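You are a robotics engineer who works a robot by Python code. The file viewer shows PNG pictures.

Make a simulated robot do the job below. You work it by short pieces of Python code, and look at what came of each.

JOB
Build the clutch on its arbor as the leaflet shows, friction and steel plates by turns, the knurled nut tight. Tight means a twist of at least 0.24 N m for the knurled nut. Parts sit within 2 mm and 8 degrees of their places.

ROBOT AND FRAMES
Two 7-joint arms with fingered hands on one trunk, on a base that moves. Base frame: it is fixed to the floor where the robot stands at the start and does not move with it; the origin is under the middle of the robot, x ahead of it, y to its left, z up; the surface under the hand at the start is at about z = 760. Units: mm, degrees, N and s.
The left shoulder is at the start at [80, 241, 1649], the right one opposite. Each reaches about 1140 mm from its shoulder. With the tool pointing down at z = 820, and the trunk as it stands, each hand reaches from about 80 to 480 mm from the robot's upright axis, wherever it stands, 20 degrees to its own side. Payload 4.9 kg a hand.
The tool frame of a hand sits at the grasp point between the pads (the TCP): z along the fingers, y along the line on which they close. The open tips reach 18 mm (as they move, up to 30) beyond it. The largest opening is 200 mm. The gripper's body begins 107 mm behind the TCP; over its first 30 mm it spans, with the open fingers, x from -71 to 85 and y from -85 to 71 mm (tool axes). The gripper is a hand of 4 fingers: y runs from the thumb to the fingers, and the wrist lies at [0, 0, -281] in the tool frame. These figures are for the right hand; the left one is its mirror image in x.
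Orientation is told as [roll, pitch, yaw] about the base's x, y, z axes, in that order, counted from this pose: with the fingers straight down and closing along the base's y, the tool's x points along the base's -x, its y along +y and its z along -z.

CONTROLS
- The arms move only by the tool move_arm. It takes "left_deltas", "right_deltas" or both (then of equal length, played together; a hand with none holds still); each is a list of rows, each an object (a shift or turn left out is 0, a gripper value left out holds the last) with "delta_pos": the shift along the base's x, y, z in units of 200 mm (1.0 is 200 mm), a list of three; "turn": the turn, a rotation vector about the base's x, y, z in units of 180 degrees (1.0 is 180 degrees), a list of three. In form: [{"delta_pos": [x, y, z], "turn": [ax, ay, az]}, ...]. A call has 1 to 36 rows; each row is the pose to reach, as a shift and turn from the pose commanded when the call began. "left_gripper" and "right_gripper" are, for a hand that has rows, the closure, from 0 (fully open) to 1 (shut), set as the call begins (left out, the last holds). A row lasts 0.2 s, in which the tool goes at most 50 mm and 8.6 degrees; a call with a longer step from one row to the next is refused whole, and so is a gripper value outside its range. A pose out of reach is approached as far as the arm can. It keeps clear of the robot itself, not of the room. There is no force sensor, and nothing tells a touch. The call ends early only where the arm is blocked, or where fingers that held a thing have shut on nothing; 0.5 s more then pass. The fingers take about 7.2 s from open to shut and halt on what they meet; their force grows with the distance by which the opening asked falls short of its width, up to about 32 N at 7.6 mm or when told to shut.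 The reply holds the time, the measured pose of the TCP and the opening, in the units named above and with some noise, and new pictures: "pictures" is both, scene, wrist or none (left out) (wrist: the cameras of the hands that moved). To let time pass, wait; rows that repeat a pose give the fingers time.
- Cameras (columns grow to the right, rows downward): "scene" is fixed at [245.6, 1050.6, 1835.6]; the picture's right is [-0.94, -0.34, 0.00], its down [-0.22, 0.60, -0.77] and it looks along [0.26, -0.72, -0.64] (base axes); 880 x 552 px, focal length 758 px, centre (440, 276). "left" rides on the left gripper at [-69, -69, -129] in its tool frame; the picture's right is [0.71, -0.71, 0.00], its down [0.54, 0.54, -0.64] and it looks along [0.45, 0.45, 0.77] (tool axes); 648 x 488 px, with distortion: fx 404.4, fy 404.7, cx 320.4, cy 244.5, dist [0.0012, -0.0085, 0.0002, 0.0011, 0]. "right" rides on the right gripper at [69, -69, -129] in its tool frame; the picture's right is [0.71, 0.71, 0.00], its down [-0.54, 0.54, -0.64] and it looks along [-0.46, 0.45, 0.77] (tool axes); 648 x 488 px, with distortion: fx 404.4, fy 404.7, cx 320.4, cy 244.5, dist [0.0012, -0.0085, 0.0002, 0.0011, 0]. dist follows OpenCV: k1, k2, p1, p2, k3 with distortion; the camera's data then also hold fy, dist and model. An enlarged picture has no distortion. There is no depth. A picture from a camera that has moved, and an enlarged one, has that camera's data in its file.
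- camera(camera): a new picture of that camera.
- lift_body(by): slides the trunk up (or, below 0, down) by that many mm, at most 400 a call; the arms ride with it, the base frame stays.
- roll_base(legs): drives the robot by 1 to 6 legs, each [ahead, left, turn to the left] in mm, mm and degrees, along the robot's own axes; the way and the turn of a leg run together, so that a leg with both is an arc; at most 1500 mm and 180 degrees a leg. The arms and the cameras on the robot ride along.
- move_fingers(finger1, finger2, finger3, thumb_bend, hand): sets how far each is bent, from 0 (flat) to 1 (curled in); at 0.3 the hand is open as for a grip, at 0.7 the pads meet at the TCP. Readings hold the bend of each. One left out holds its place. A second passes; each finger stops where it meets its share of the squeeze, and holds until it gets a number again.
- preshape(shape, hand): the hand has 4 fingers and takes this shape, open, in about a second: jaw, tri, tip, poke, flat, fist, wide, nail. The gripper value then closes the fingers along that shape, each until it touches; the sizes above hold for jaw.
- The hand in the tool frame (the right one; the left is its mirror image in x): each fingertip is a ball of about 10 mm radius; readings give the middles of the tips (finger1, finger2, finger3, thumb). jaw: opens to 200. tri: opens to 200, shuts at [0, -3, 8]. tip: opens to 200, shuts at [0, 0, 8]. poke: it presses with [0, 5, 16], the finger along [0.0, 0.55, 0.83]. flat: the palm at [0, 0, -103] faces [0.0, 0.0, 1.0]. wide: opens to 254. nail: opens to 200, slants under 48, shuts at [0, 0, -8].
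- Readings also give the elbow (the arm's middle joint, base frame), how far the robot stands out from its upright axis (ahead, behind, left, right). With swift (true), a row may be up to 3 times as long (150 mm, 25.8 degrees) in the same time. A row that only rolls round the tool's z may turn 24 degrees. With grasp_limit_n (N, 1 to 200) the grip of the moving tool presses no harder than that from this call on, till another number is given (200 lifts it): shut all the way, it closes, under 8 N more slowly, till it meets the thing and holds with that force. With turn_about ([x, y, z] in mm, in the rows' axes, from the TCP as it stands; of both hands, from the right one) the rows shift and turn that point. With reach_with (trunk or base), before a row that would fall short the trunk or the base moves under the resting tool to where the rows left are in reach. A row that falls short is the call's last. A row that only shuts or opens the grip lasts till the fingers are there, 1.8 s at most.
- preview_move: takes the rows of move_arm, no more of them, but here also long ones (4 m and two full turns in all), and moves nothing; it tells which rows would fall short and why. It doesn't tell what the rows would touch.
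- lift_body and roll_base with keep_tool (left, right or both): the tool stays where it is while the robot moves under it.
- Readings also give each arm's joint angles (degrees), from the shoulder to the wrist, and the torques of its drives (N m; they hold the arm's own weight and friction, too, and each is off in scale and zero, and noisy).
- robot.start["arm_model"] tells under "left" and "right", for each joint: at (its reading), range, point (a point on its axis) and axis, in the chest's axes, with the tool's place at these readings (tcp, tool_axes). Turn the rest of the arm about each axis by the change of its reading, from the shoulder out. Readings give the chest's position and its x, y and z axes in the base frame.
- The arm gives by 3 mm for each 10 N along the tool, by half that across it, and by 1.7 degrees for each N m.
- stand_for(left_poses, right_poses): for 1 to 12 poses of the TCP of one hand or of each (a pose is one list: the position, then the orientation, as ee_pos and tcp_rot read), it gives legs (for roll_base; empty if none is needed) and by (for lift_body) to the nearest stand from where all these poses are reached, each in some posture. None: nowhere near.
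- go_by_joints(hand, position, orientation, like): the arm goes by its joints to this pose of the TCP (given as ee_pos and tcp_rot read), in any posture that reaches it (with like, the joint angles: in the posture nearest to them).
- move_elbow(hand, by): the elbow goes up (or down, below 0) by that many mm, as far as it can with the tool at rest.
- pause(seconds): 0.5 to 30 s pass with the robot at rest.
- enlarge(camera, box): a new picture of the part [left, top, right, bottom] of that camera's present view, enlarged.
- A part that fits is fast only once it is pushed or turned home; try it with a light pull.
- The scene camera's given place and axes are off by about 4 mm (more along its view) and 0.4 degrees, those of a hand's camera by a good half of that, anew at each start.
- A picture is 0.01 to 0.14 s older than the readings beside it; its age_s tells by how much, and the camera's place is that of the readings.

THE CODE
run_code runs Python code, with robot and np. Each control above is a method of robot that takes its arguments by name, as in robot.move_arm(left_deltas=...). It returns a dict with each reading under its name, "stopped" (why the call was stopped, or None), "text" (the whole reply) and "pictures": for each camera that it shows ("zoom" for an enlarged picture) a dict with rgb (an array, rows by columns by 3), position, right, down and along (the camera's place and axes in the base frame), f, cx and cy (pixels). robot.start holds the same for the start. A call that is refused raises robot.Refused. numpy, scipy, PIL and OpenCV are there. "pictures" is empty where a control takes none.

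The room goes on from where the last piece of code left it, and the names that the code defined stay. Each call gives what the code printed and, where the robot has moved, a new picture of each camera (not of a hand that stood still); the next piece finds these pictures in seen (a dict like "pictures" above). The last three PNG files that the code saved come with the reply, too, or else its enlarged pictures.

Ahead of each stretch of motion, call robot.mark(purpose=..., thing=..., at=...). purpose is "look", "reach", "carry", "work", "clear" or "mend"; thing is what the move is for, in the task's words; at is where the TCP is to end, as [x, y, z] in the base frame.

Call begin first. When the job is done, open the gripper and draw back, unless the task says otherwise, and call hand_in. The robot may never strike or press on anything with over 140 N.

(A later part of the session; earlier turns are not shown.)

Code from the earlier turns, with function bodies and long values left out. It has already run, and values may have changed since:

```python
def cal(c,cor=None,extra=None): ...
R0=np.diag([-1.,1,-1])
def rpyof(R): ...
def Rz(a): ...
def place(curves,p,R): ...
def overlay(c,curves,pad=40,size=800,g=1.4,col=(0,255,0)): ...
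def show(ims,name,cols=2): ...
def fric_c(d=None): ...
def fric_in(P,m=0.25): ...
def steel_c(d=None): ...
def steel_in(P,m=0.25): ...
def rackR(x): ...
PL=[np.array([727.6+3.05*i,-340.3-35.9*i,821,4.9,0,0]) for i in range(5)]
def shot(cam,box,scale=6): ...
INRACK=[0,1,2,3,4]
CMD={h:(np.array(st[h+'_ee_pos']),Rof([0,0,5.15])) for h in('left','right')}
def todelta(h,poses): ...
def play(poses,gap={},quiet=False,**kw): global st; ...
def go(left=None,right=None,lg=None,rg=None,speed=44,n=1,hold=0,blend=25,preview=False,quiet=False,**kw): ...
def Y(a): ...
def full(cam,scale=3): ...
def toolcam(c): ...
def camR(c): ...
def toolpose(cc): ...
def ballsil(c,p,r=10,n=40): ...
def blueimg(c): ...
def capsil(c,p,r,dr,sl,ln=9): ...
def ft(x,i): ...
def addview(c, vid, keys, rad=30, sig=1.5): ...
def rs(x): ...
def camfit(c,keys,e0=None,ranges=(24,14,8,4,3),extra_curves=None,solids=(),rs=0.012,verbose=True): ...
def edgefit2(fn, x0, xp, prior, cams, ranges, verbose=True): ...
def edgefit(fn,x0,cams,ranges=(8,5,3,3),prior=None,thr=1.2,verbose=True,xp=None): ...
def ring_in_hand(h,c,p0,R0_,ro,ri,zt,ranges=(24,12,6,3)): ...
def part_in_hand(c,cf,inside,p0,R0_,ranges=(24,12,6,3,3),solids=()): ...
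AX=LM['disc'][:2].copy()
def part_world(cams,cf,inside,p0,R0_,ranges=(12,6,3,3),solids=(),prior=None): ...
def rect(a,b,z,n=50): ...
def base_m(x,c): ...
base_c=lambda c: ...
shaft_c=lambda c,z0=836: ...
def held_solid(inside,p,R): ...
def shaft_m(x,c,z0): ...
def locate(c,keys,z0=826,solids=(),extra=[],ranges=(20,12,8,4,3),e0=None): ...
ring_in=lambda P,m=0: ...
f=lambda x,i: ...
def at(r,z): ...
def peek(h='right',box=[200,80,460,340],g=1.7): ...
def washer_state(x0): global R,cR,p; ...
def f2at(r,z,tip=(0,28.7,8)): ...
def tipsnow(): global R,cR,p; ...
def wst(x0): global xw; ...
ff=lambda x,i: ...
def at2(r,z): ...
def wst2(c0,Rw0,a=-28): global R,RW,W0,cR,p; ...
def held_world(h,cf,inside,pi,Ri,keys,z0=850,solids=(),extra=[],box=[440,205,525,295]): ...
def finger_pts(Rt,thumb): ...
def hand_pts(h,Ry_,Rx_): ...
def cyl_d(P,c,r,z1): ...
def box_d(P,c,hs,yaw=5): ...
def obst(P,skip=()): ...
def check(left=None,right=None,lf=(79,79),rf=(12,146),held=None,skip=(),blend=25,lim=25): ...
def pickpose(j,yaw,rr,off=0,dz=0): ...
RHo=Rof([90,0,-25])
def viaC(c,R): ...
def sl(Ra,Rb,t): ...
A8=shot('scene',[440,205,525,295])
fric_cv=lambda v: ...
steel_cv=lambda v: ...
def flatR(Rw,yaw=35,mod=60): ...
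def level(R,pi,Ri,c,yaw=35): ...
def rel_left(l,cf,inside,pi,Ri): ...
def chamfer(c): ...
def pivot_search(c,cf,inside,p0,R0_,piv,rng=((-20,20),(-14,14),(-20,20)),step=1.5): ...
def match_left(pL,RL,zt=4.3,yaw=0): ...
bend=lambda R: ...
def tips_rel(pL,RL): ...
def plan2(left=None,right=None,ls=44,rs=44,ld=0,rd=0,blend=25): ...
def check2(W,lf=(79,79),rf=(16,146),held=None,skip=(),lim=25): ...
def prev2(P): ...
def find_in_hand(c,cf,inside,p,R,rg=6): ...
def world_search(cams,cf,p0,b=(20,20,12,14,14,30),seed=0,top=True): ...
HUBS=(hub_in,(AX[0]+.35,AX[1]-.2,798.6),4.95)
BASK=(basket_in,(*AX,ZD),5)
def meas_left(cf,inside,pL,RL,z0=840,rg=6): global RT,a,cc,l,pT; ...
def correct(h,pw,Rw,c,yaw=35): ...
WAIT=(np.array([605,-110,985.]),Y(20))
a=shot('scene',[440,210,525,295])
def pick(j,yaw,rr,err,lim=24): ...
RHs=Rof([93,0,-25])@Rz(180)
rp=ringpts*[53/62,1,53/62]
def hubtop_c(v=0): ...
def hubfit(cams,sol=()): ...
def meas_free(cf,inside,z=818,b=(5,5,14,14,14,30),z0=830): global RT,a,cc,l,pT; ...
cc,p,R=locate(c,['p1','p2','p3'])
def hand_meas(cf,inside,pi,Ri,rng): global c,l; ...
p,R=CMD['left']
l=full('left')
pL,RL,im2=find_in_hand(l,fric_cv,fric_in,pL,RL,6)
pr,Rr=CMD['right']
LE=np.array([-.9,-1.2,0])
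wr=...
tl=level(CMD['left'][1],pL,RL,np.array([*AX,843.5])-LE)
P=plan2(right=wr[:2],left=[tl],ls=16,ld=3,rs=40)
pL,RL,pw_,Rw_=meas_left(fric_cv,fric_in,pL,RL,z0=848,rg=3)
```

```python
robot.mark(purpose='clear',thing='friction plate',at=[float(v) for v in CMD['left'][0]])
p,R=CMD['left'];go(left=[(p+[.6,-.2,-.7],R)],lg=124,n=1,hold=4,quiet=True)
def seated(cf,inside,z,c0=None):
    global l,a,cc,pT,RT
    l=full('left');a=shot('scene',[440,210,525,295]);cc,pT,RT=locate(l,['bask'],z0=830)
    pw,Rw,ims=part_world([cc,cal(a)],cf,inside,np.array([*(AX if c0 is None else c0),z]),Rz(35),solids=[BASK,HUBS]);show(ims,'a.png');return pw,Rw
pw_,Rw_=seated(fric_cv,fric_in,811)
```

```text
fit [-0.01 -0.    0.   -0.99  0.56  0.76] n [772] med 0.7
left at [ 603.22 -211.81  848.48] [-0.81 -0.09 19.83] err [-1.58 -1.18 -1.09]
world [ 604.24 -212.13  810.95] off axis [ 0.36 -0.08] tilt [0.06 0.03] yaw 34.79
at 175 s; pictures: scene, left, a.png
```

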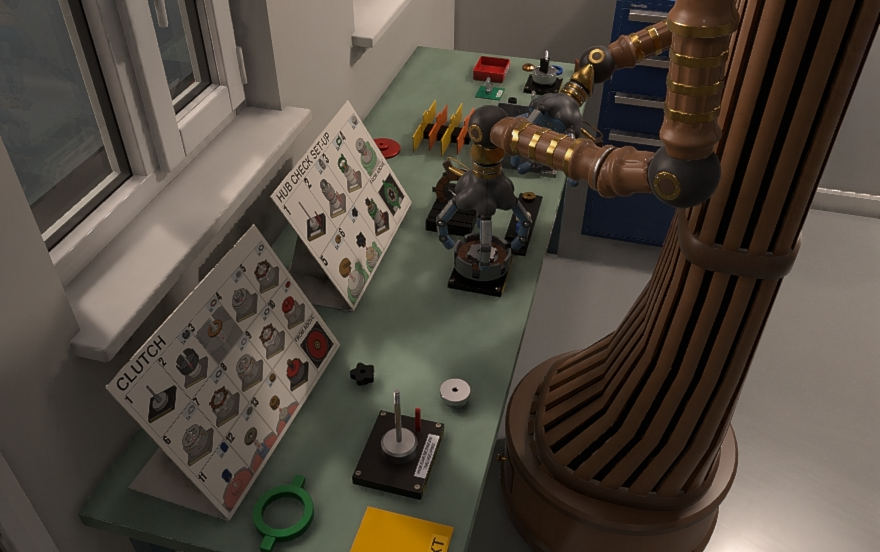

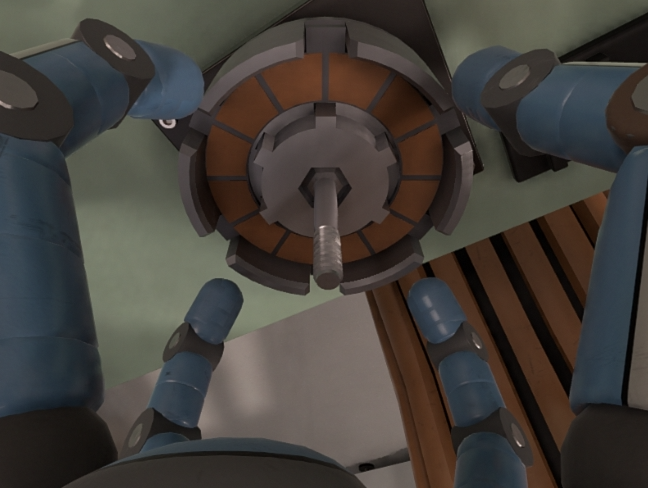

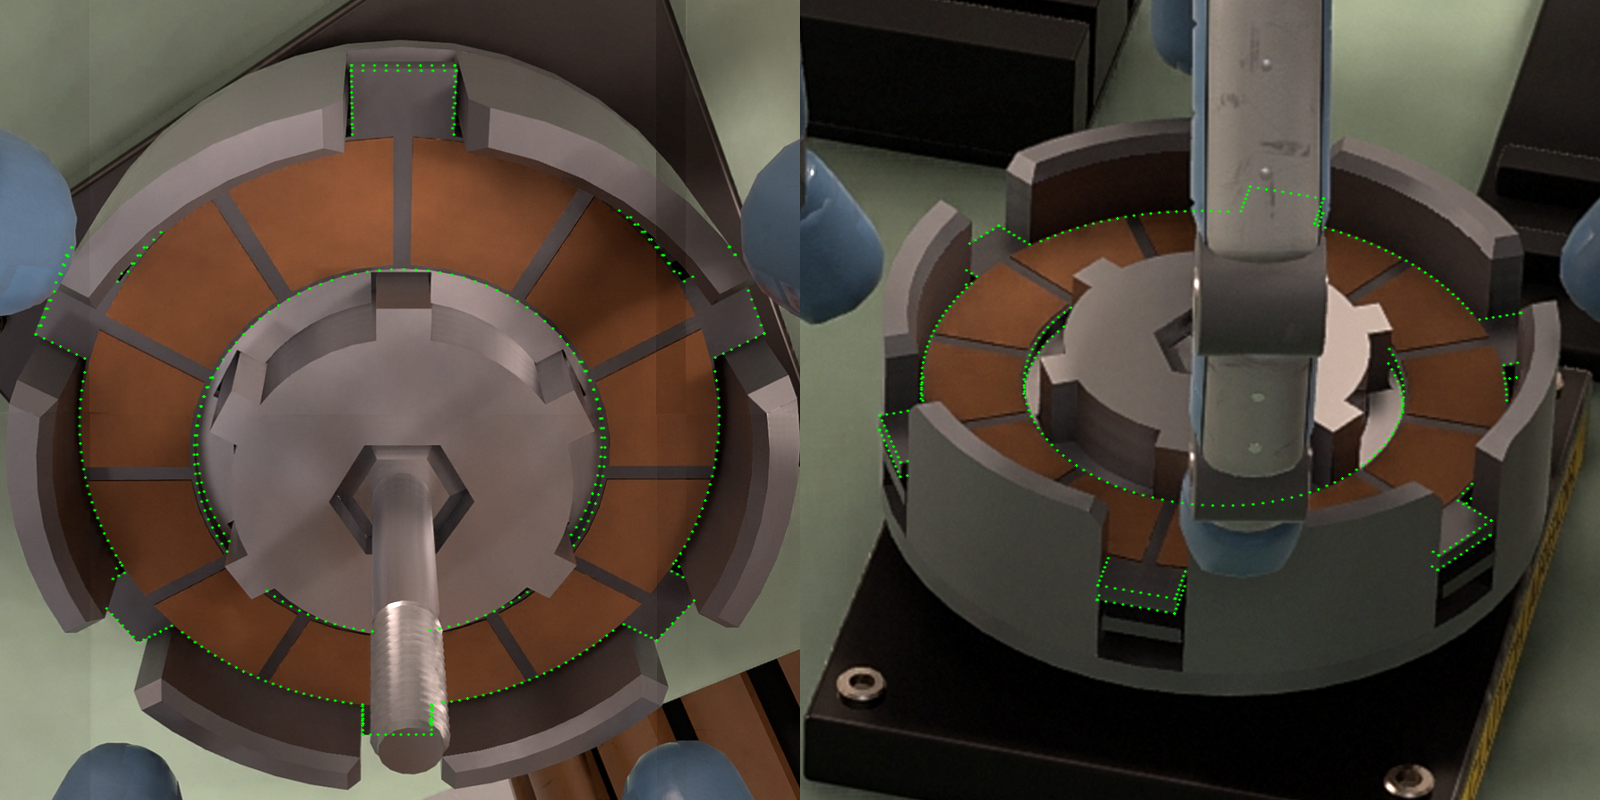

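```python
p,R=CMD['left'];wl=[(p+[0,0,55],R),(WAIT[0],Y(25))]
P=plan2(right=wr[2:-2]+[pickpose(3,-175,45,5,50),pickpose(3,-175,45,5,27)],left=wl,ls=35,rs=48);check2(P,lf=(72,72))
robot.mark(purpose='reach',thing='steel plate',at=[float(v) for v in pickpose(3,-175,45,.5,0)[0]])
play(P,quiet=True)
c=full('right');cc,p,R=locate(c,['p3','p2']);err=p-CMD['right'][0]
cs=sum([place(steel_c() if j>2 else fric_c(),PL[j][:3],rackR(PL[j])) for j in(2,3)],[])
show([overlay(cc,cs,size=1000)],'a.png',1)
for rr in(43.5,45):check(right=[pickpose(3,-175,rr,5,0)],rf=(17,146))
```

```text
26 rows {'left-basket': (18.8, 0), 'right-p2': (16.7, 25), 'right-p3': (10.1, 25)}
fit [-0.02  0.    0.01 -1.51  0.68  1.83] n [534] med 0.74
right at [ 735.41 -451.68  898.74] [  -0.08    0.16 -175.1 ] err [0.34 1.   1.74]
{'right-p2': (-0.8, 39), 'right-p3': (-0.1, 28)}
{'right-p2': (0.5, 39), 'right-p3': (-0.1, 29)}
at 181 s; pictures: scene, right, left, a.png
```

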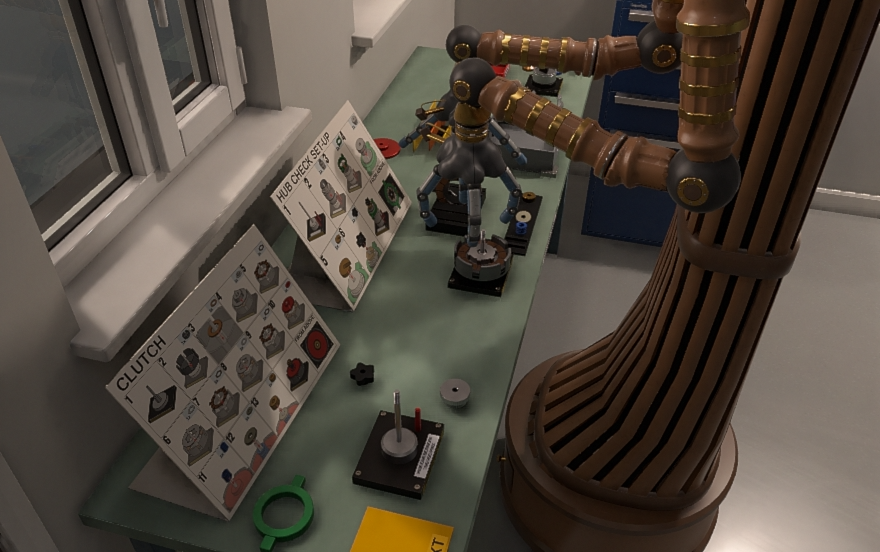

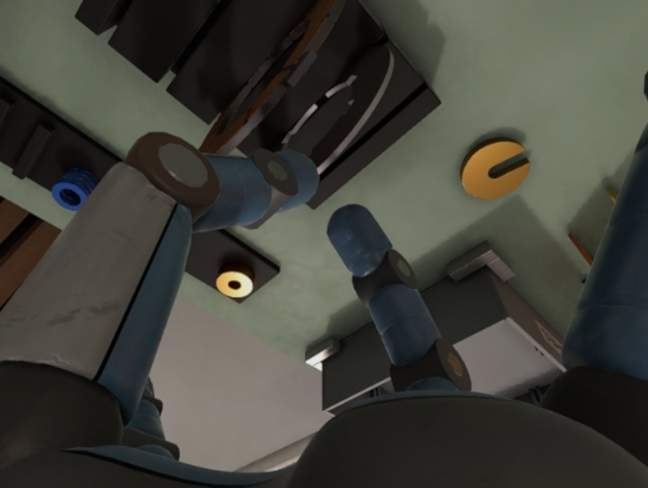

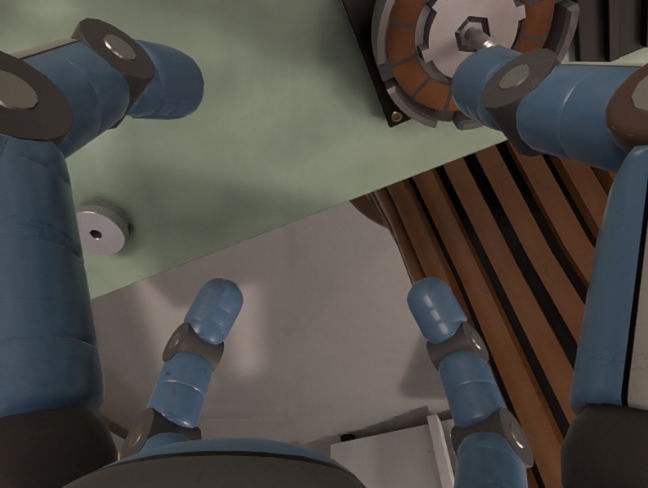

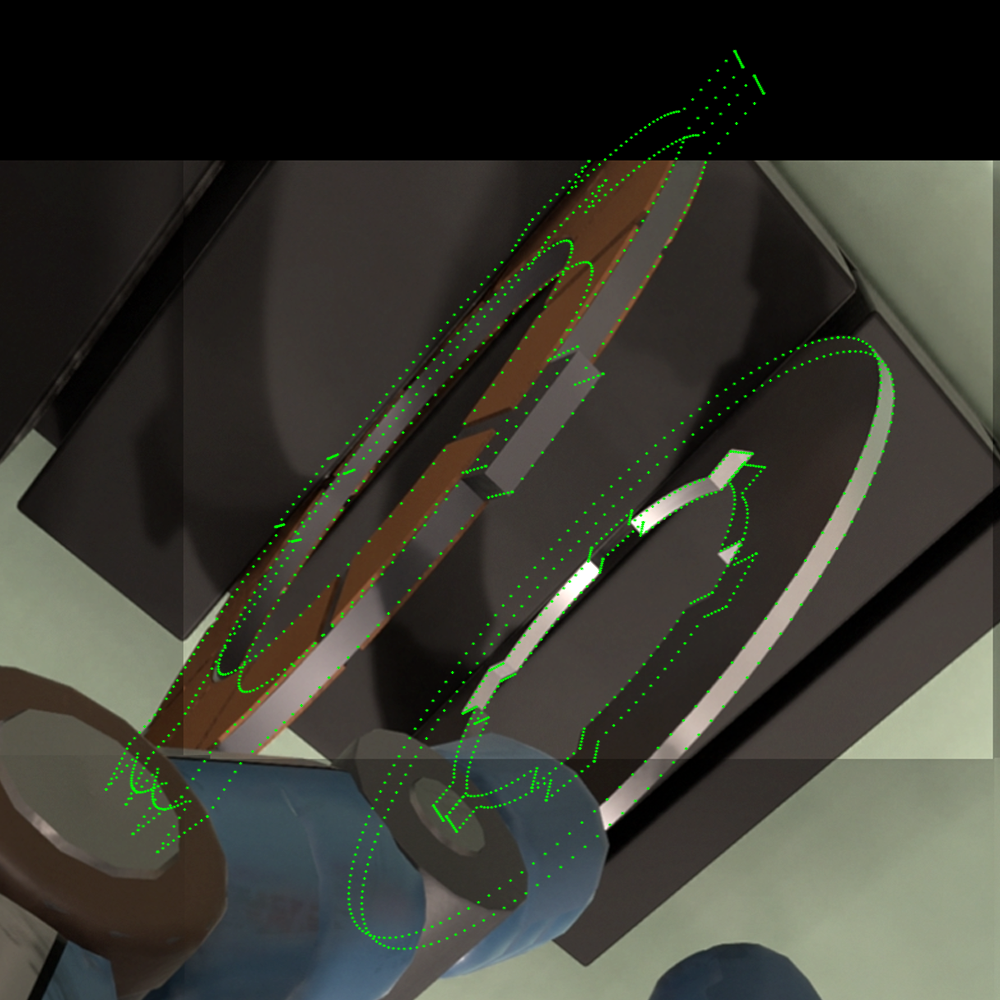

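```python
err[2]=.5
t=pickpose(3,-175,45,4.6,0);t2=pickpose(3,-175,45,.8,0)
go(right=[(t[0]-err,t[1])],speed=12,quiet=True)
go(right=[(t2[0]-err,t2[1])],rg=0,n=3,hold=3,grasp_limit_n=30);INRACK.remove(3)
p,R=CMD['right'];ps,Rs=R.T@(PL[3][:3]-p-err),R.T@rackR(PL[3])
c=full('right');ps,Rs,im=find_in_hand(c,steel_cv,steel_in,ps,Rs,2);show([im],'a.png',1)
pc=np.array([0,1.7,ps[2]])
wr=[(p+[0,0,60],R),viaC((730,-455,946),sl(Y(-175),RHs,.08)),viaC((665,-320,948),sl(Y(-175),RHs,.6)),viaC((*AX,920),RHs),viaC((*AX,900),RHs)]
P=plan2(right=wr,rs=38,left=[((*AX,972),Y(25)),((*AX,930),Y(25))],ld=18,ls=35);check2(P,lf=(72,72),rf=(8,117),held=('right',rp+[0,0,2]),lim=40)
```

```text
t 184.3 stopped None chest [237.1, -303.4, 1649.4]
right pos [735.7, -451.8, 868.6] cmd [ 734.37 -449.49  869.5 ] rot [-0.2, 0.1, -175.2] gap 0.8 
   tips [[128.1, 0.0, -0.1], [0.5, 7.2, 7.4], [-127.8, 0.4, 0.2], [0.4, -7.7, 7.5]] bend [0.17, 0.71, 0.18, 0.7] 
   q [-7.1, -6.0, 0.2, 94.7, 0.1, -88.6, 97.2] tq [0.51, 14.2, -0.26, 13.12, -0.16, 0.06, -0.05] elbow [328.6, -536.8, 1201.6]
["right joints allow a turn about the tool's z of: [70.0, -270.0]"]
search 2.7649481 [ 2.56  1.13 -0.12  0.27  0.1  -0.27]
in hand [ 0.59 -1.38 50.82] rpy [  92.39   19.62 -179.01]
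24 rows {'right-p2': (9.2, 0), 'held-table': (12.8, 0), 'held-p2': (14.5, 6), 'right-shaft': (28.9, 23), 'right-basket': (24.7, 21), 'right-spr': (29.4, 21), 'hands': (25.8, 23), 'held-hand': (16.5, 23)}
at 184 s; pictures: scene, right, a.png
```

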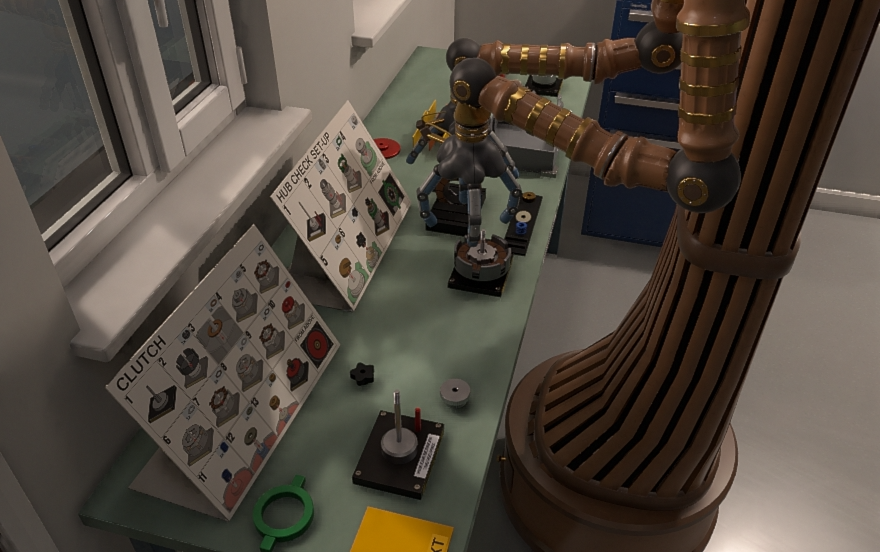

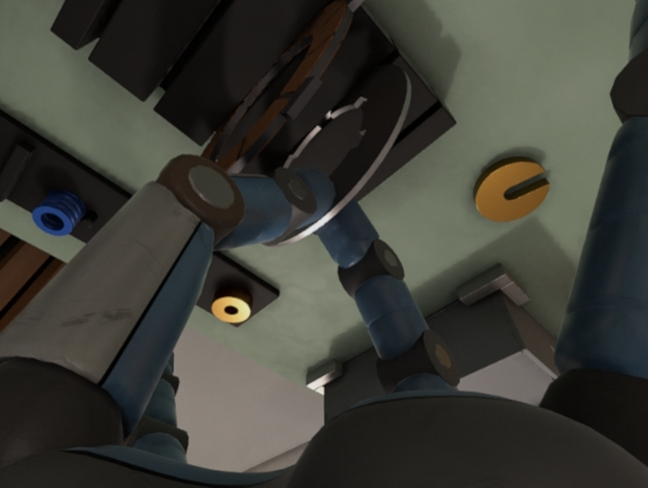

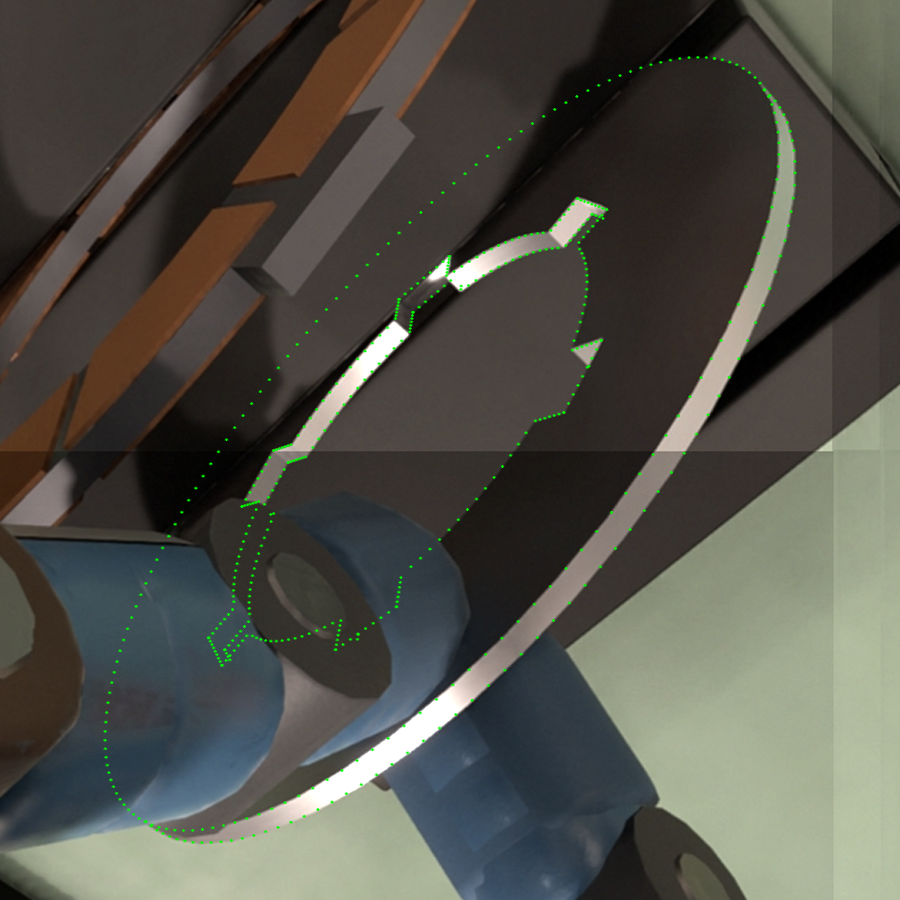

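```python
robot.mark(purpose='carry',thing='steel plate',at=[float(v) for v in wr[-1][0]])
play(P,quiet=True)
ps,Rs,pL,RL=hand_meas(steel_cv,steel_in,ps,Rs,((-12,3),(-4,5),(-4,5)))
t=match_left(pL,RL,7.1,None);print(t[0],rpyof(t[1]))
```

```text
search 3.2008715 [-5.77  1.44 -0.89 -1.37 -0.05  0.06]
in hand [ 0.53  2.96 50.72] rpy [ 86.21  19.76 179.79]
expected [-0.31 -0.43 31.26] [179.11  -0.81 -30.25]
in hand [-4.69 -0.88 28.48] rpy [178.86  -0.44 -29.79]
search 1.2792267 [-0.04 -0.07 -0.01 -0.   -0.03 -0.02]
in hand [-4.69 -0.88 28.48] rpy [178.85  -0.44 -29.78]
[ 608.46 -210.72  908.62] [-1.22  0.18 24.99]
at 189 s; pictures: scene, right, left, a.png
```

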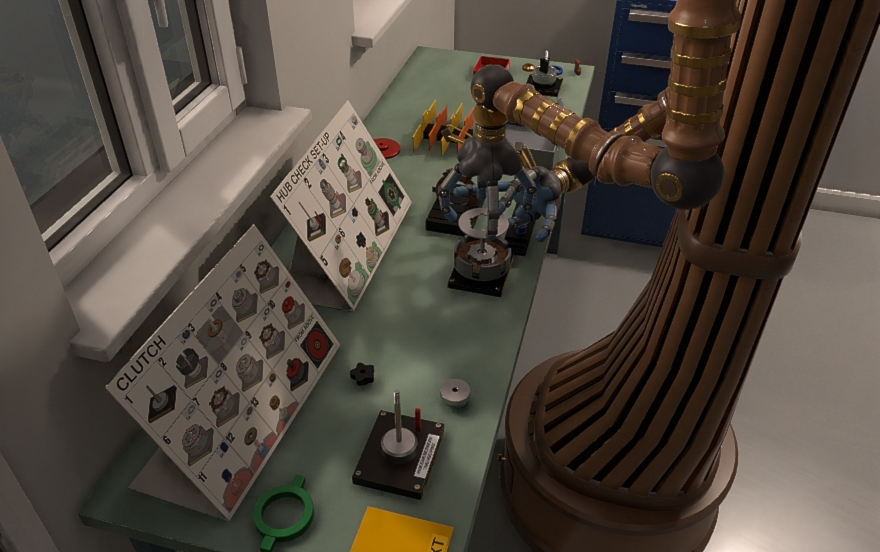

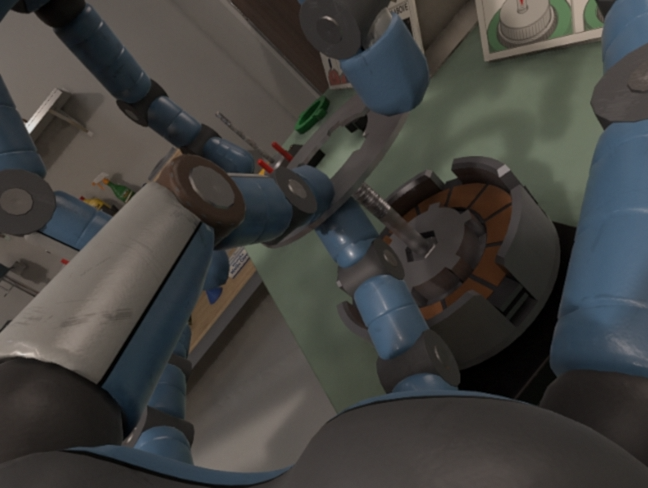

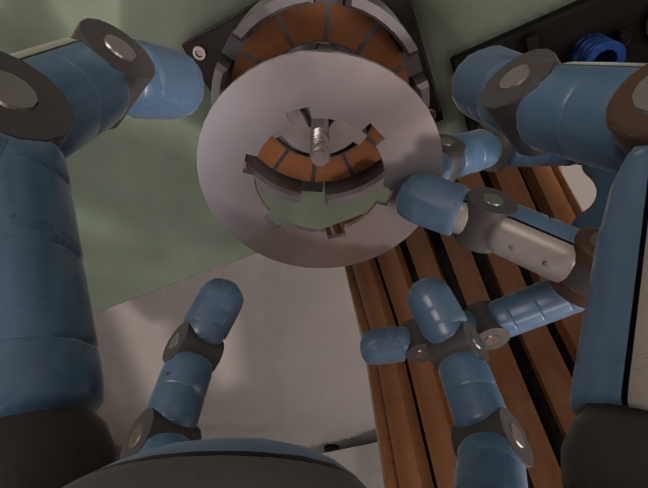

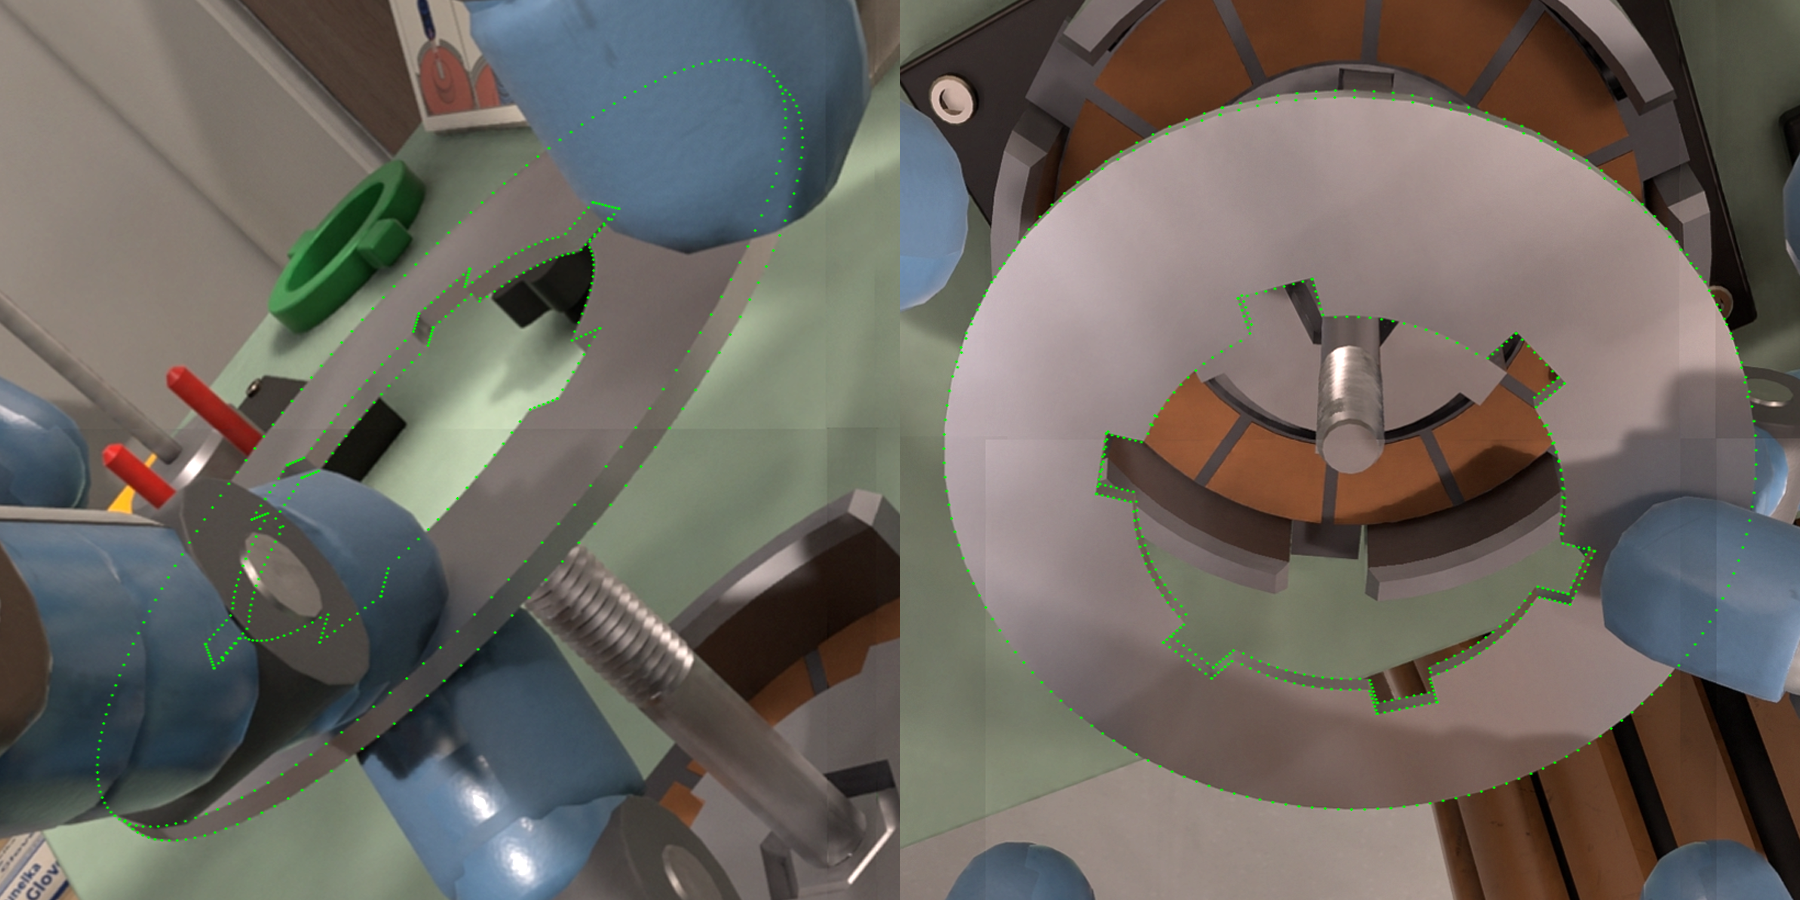

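```python
robot.mark(purpose='reach',thing='steel plate',at=[float(v) for v in t[0]])
go(left=[(t[0]-[.8,.3,.3],t[1])],speed=12,n=3,quiet=True)
l=full('left');pL,RL,im2=find_in_hand(l,steel_cv,steel_in,np.array([0,0,7.]),R0.T@flatR(R0@RL,None),2);tips_rel(pL,RL);show([im2],'a.png',1)
```

```text
search 1.3225889 [-0.43 -0.52  0.04  1.65  0.74  0.41]
in hand [1.54 0.69 7.2 ] rpy [-179.56   -0.33  -29.73]
r [72.94 71.01 69.58 73.22] az [ -28.94 -119.46  149.28   58.99] z(tool dir) [1.54 0.38 0.89 0.54]
at 190 s; pictures: scene, left, a.png
```

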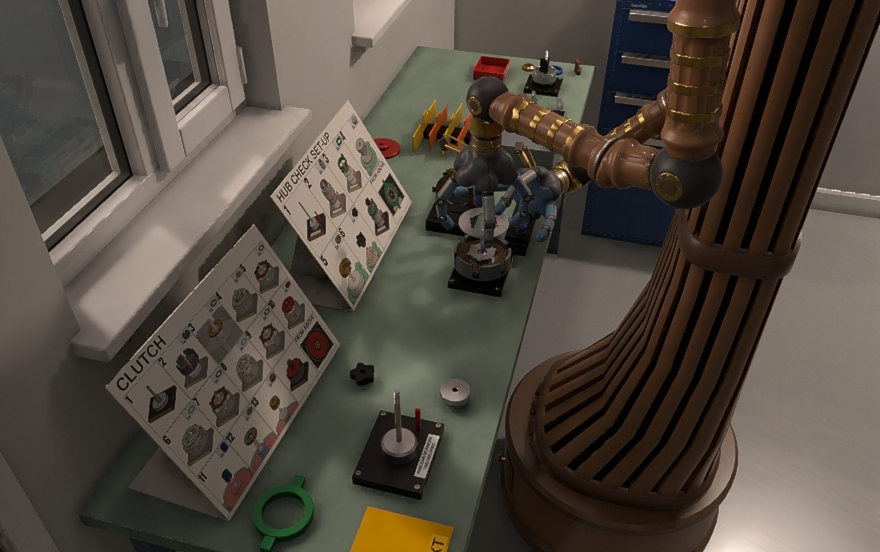

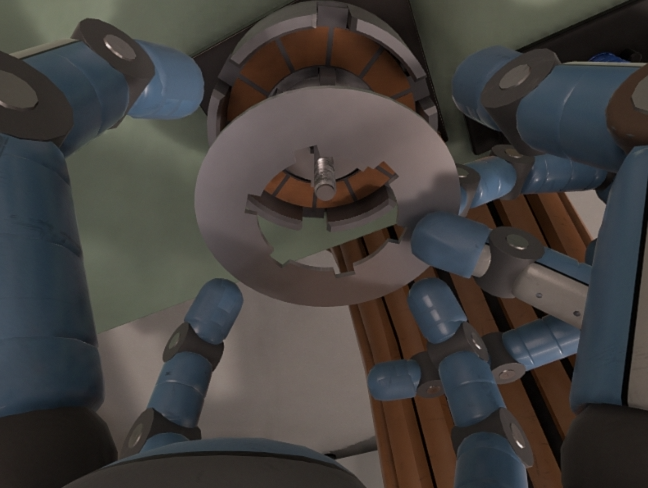

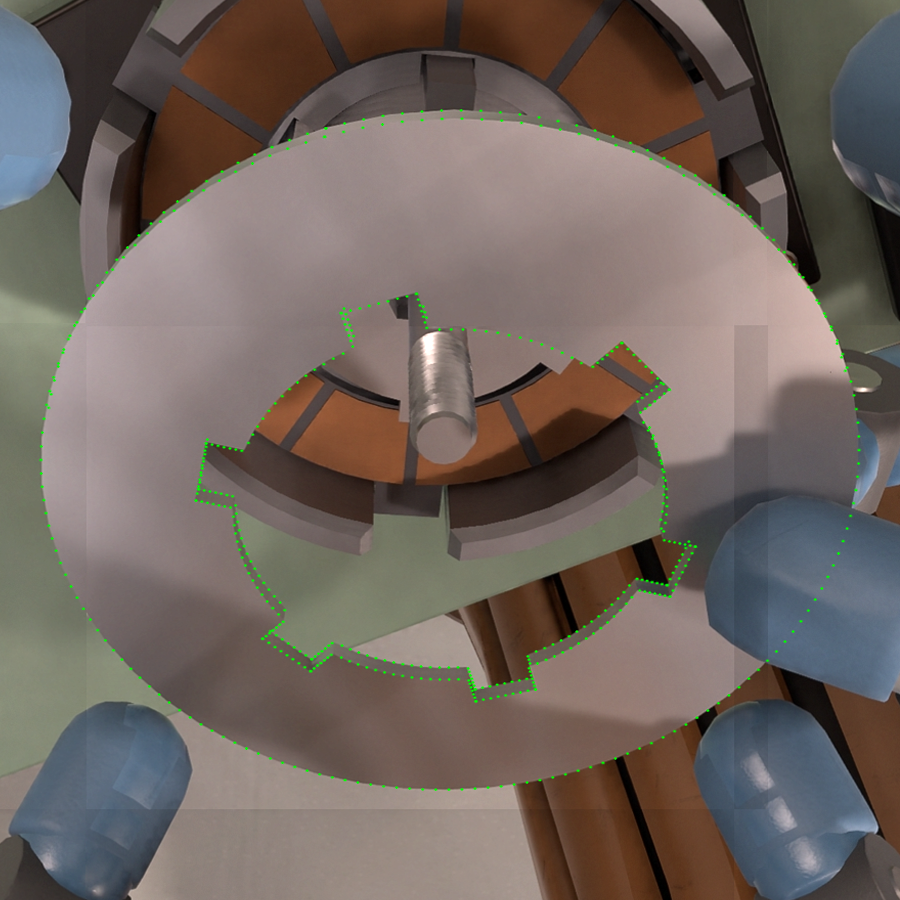

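```python
p,R=CMD['left'];go(left=[(p+R@(0.7*(pL-[0,0,7.0])),R)],lg=91,n=1,hold=5,grasp_limit_n=7)
l=full('left');pL,RL,im2=find_in_hand(l,steel_cv,steel_in,pL*[.2,.2,1],RL,4);tips_rel(pL,RL);show([im2],'a.png',1)
assert abs(pL[2]-6.5)<1.3 and abs(RL[2,2])>np.cos(np.radians(1.5))
robot.mark(purpose='clear',thing='steel plate',at=[548,-325,925])
go(right=[CMD['right']],rg=14,quiet=True)
l=full('left');pL,RL,im2=find_in_hand(l,steel_cv,steel_in,pL,RL,4);tips_rel(pL,RL);show([im2],'a.png',1)
```

```text
t 191.8 stopped None chest [236.2, -301.8, 1649.1]
left pos [603.5, -212.7, 907.5] cmd [ 606.48 -211.04  908.18] rot [-1.0, 0.4, 24.8] gap 102.1 
   tips [[-58.9, -1.2, 7.9], [-0.1, 61.6, 7.6], [60.9, 0.5, 8.5], [0.8, -59.8, 7.5]] bend [0.5, 0.5, 0.5, 0.49] 
   q [-26.1, -14.2, -3.8, 107.4, 0.1, -92.6, 139.4] tq [-0.73, 10.9, -2.15, 13.26, 0.45, 0.39, 0.08] elbow [227.6, -34.8, 1207.5]
["left joints allow a turn about the tool's z of: [340.0, -40.0]"]
search 1.7611458 [-0.62 -0.13  0.09 -0.3  -0.05 -0.35]
in hand [-0.13 -0.02  6.53] rpy [-179.23   -0.37  -29.7 ]
r [58.77 61.61 61.05 59.79] az [ -28.53 -119.73  150.78   61.2 ] z(tool dir) [2.07 1.59 1.23 0.45]
search 1.7927735 [ 0.24  0.17 -0.15 -0.02  0.02  0.01]
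in hand [-0.1   0.04  6.62] rpy [-179.47   -0.29  -29.61]
r [58.8  61.55 61.01 59.85] az [ -28.39 -119.61  150.82   61.26] z(tool dir) [1.8  1.32 1.33 0.54]
at 193 s; pictures: scene, right, left, a.png
```

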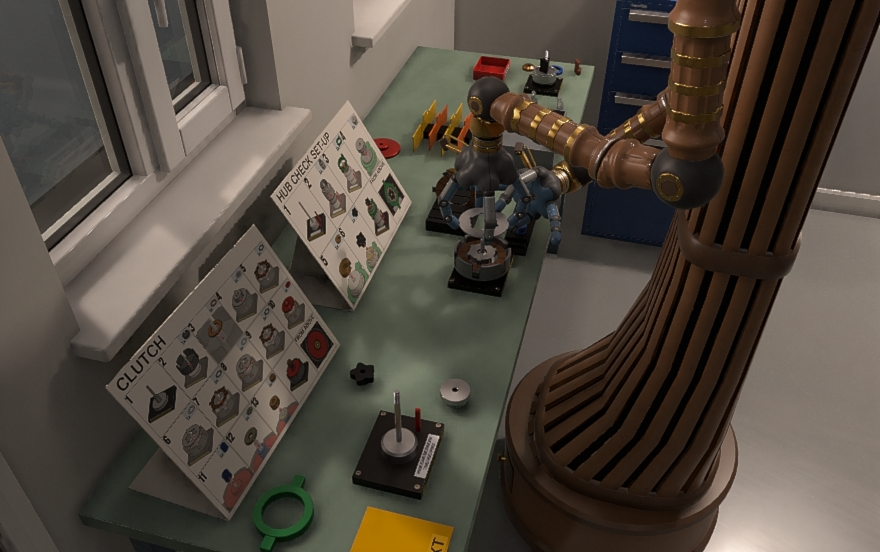

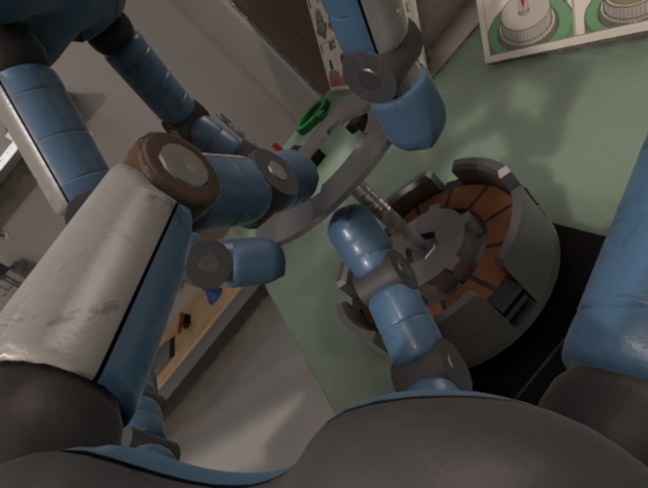

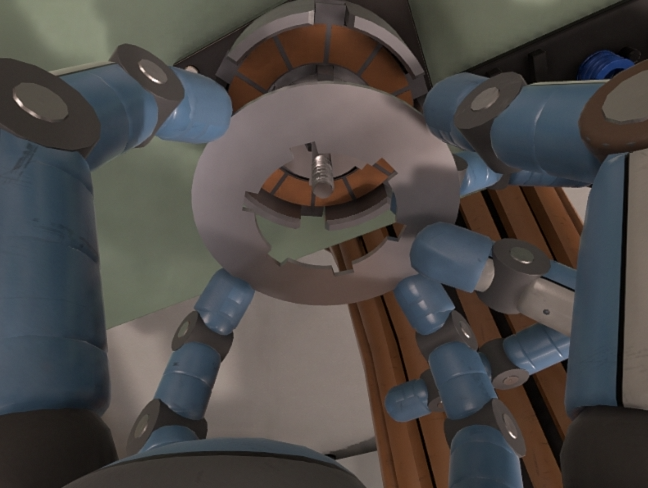

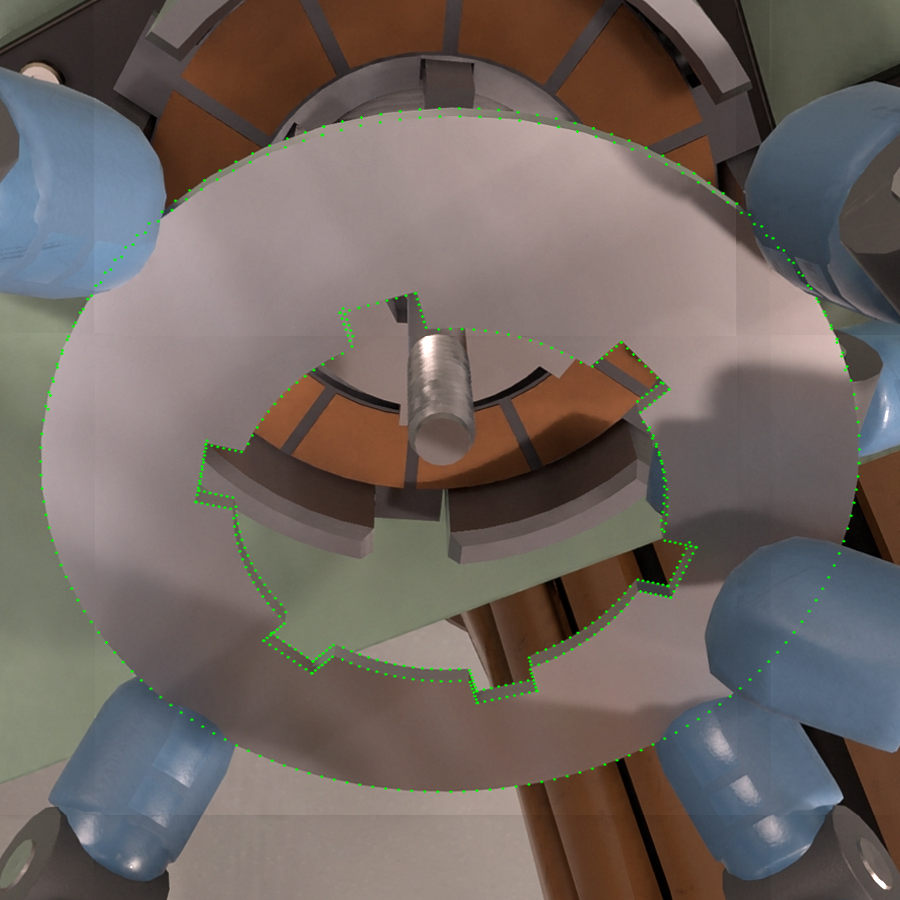

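```python
pr,Rr=CMD['right'];LE=np.array([-1.2,-1.2,0]);HC=AX+np.array([.5,-.35])
tl=level(CMD['left'][1],pL,RL,np.array([*HC,845])-LE,34.95)
wr=[(pr-40*Rr[:,2]+[-8,0,3],Rr),((570,-375,945),sl(RHs,Y(-175),.3)),((680,-420,955),sl(RHs,Y(-175),.85)),pickpose(2,-175,45,0,50),pickpose(2,-175,45,0,26)]
P=plan2(right=wr,left=[tl],ls=28,ld=3,rs=44);check2(P,lf=(61,61))
k=robot.preview_move(**{h+'_deltas':todelta(h,p) for h,p in P.items()})['text'];print(k);assert k.startswith('every row')
robot.mark(purpose='carry',thing='steel plate',at=[float(HC[0]),float(HC[1]),848])
play(P,quiet=True)
pL,RL,pw_,Rw_=meas_left(steel_cv,steel_in,pL,RL,z0=850,rg=3);h1=hubfit([cc],[held_solid(steel_in,pw_,Rw_)]);h3=hubfit([cc,cal(A8)],[])
```

```text
18 rows {'right-basket': (21.4, 0), 'hands': (19.5, 0), 'left-basket': (5.1, 17), 'right-p2': (11.9, 17)}
every row is in reach
left fingertips at the last pose, as now bent (base frame): [[664.0, -208.0, 843.0], [600.0, -151.0, 843.0], [545.0, -217.0, 844.0], [610.0, -272.0, 844.0]]
right fingertips at the last pose, as now bent (base frame): [[875.0, -399.0, 913.0], [733.0, -427.0, 893.0], [587.0, -424.0, 913.0], [730.0, -395.0, 893.0]]
search 1.68131 [-0.04 -0.02 -0.29  0.14 -0.13  0.04]
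in hand [ 0.04 -0.13  6.62] rpy [-179.33   -0.28  -29.35]
r [58.93 61.72 60.88 59.68] az [ -28.29 -119.23  151.23   61.39] z(tool dir) [1.86 1.47 1.28 0.4 ]
fit [-0.01  0.   -0.01 -0.85  0.52  0.65] n [433] med 0.61
left at [ 604.04 -211.3   852.19] [-0.18  0.29  4.28] err [-1.51 -0.09  0.57]
by hand cam [  0.09   0.6  845.57]
world [ 603.83 -211.26  845.16] off axis [-0.05  0.79] tilt [0.04 0.42] yaw -25.02
world [ 604.6  -212.61  799.65] off axis [ 0.71 -0.56] tilt [ 0. -0.] yaw 4.88
world [ 604.09 -212.19  798.76] off axis [ 0.2  -0.13] tilt [0. 0.] yaw 4.88
at 197 s; pictures: scene, right, left, a.png
```

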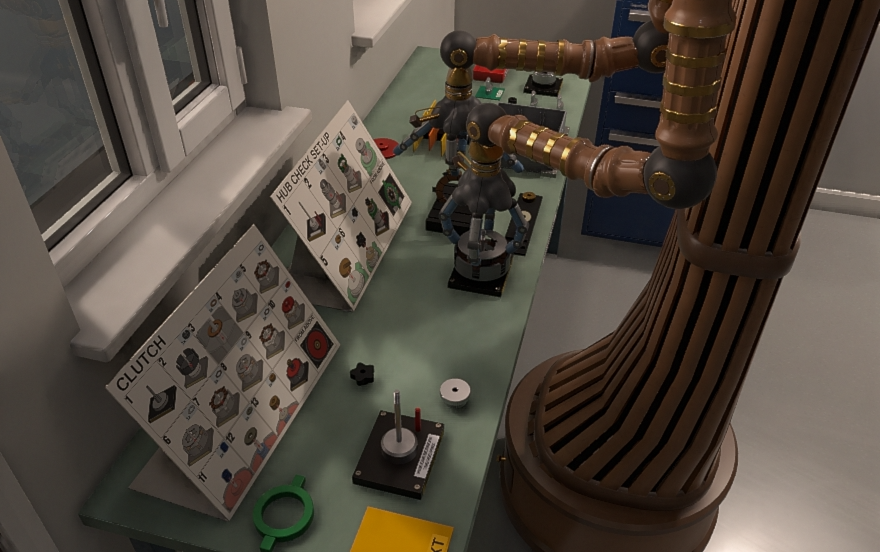

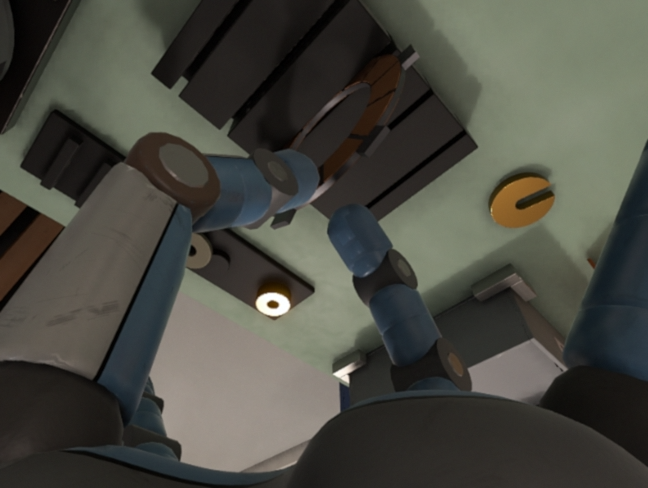

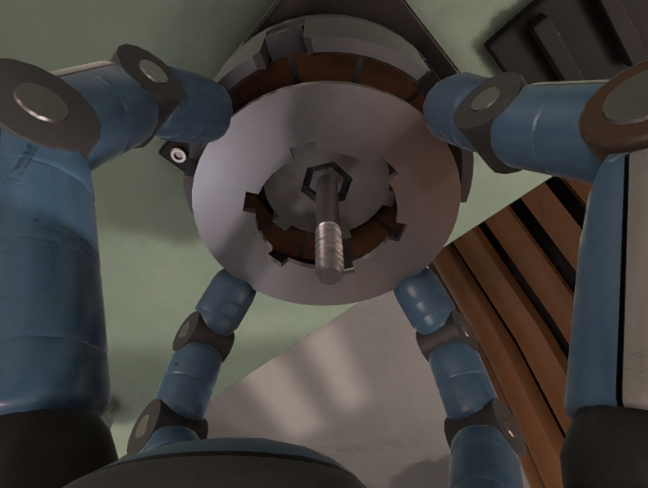

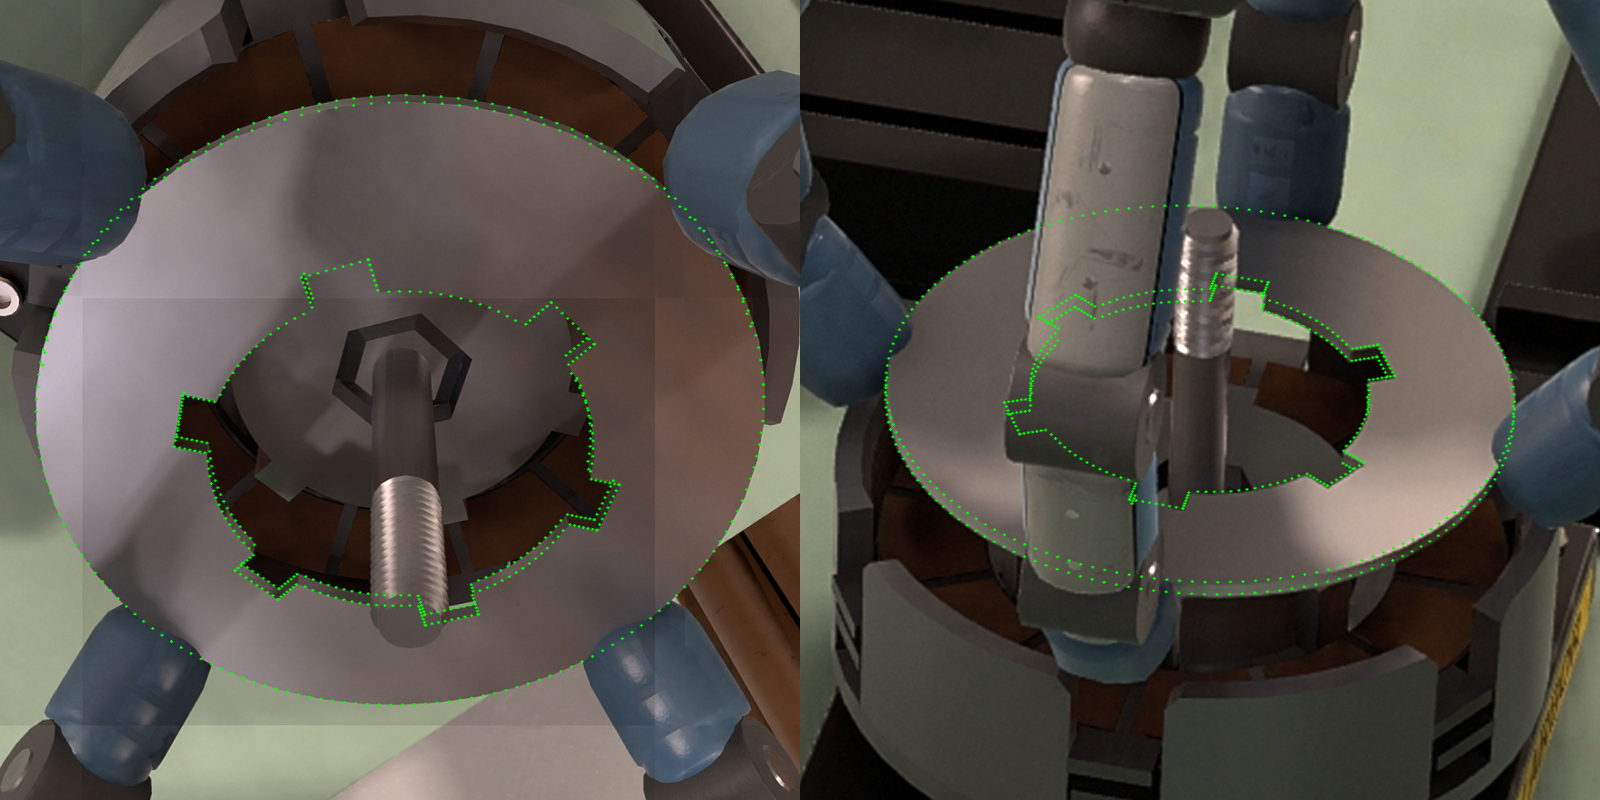

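```python
HC=AX+np.array([.42,-.3])
t=correct('left',pw_,Rw_,(*HC,842.3),34.9)
go(left=[t],n=2,quiet=True)
pL,RL,pw_,Rw_=meas_left(steel_cv,steel_in,pL,RL,z0=845,rg=2)
```

```text
search 1.4682935 [-0.1   0.11  0.4  -0.11 -0.17  0.04]
in hand [-0.08 -0.31  6.62] rpy [-179.25   -0.22  -29.69]
r [59.31 61.9  61.   59.5 ] az [ -29.4  -119.68  151.06   61.16] z(tool dir) [1.16 1.56 1.28 0.31]
fit [-0.01  0.   -0.01  0.59  0.88  1.19] n [421] med 0.64
left at [ 604.27 -211.87  848.48] [-0.52  0.25  4.33] err [-1.75  0.39 -0.28]
by hand cam [  0.46  -0.17 841.86]
world [ 604.22 -212.08  841.5 ] off axis [ 0.33 -0.03] tilt [0.11 0.19] yaw -25.34
at 198 s; pictures: scene, left, a.png
```

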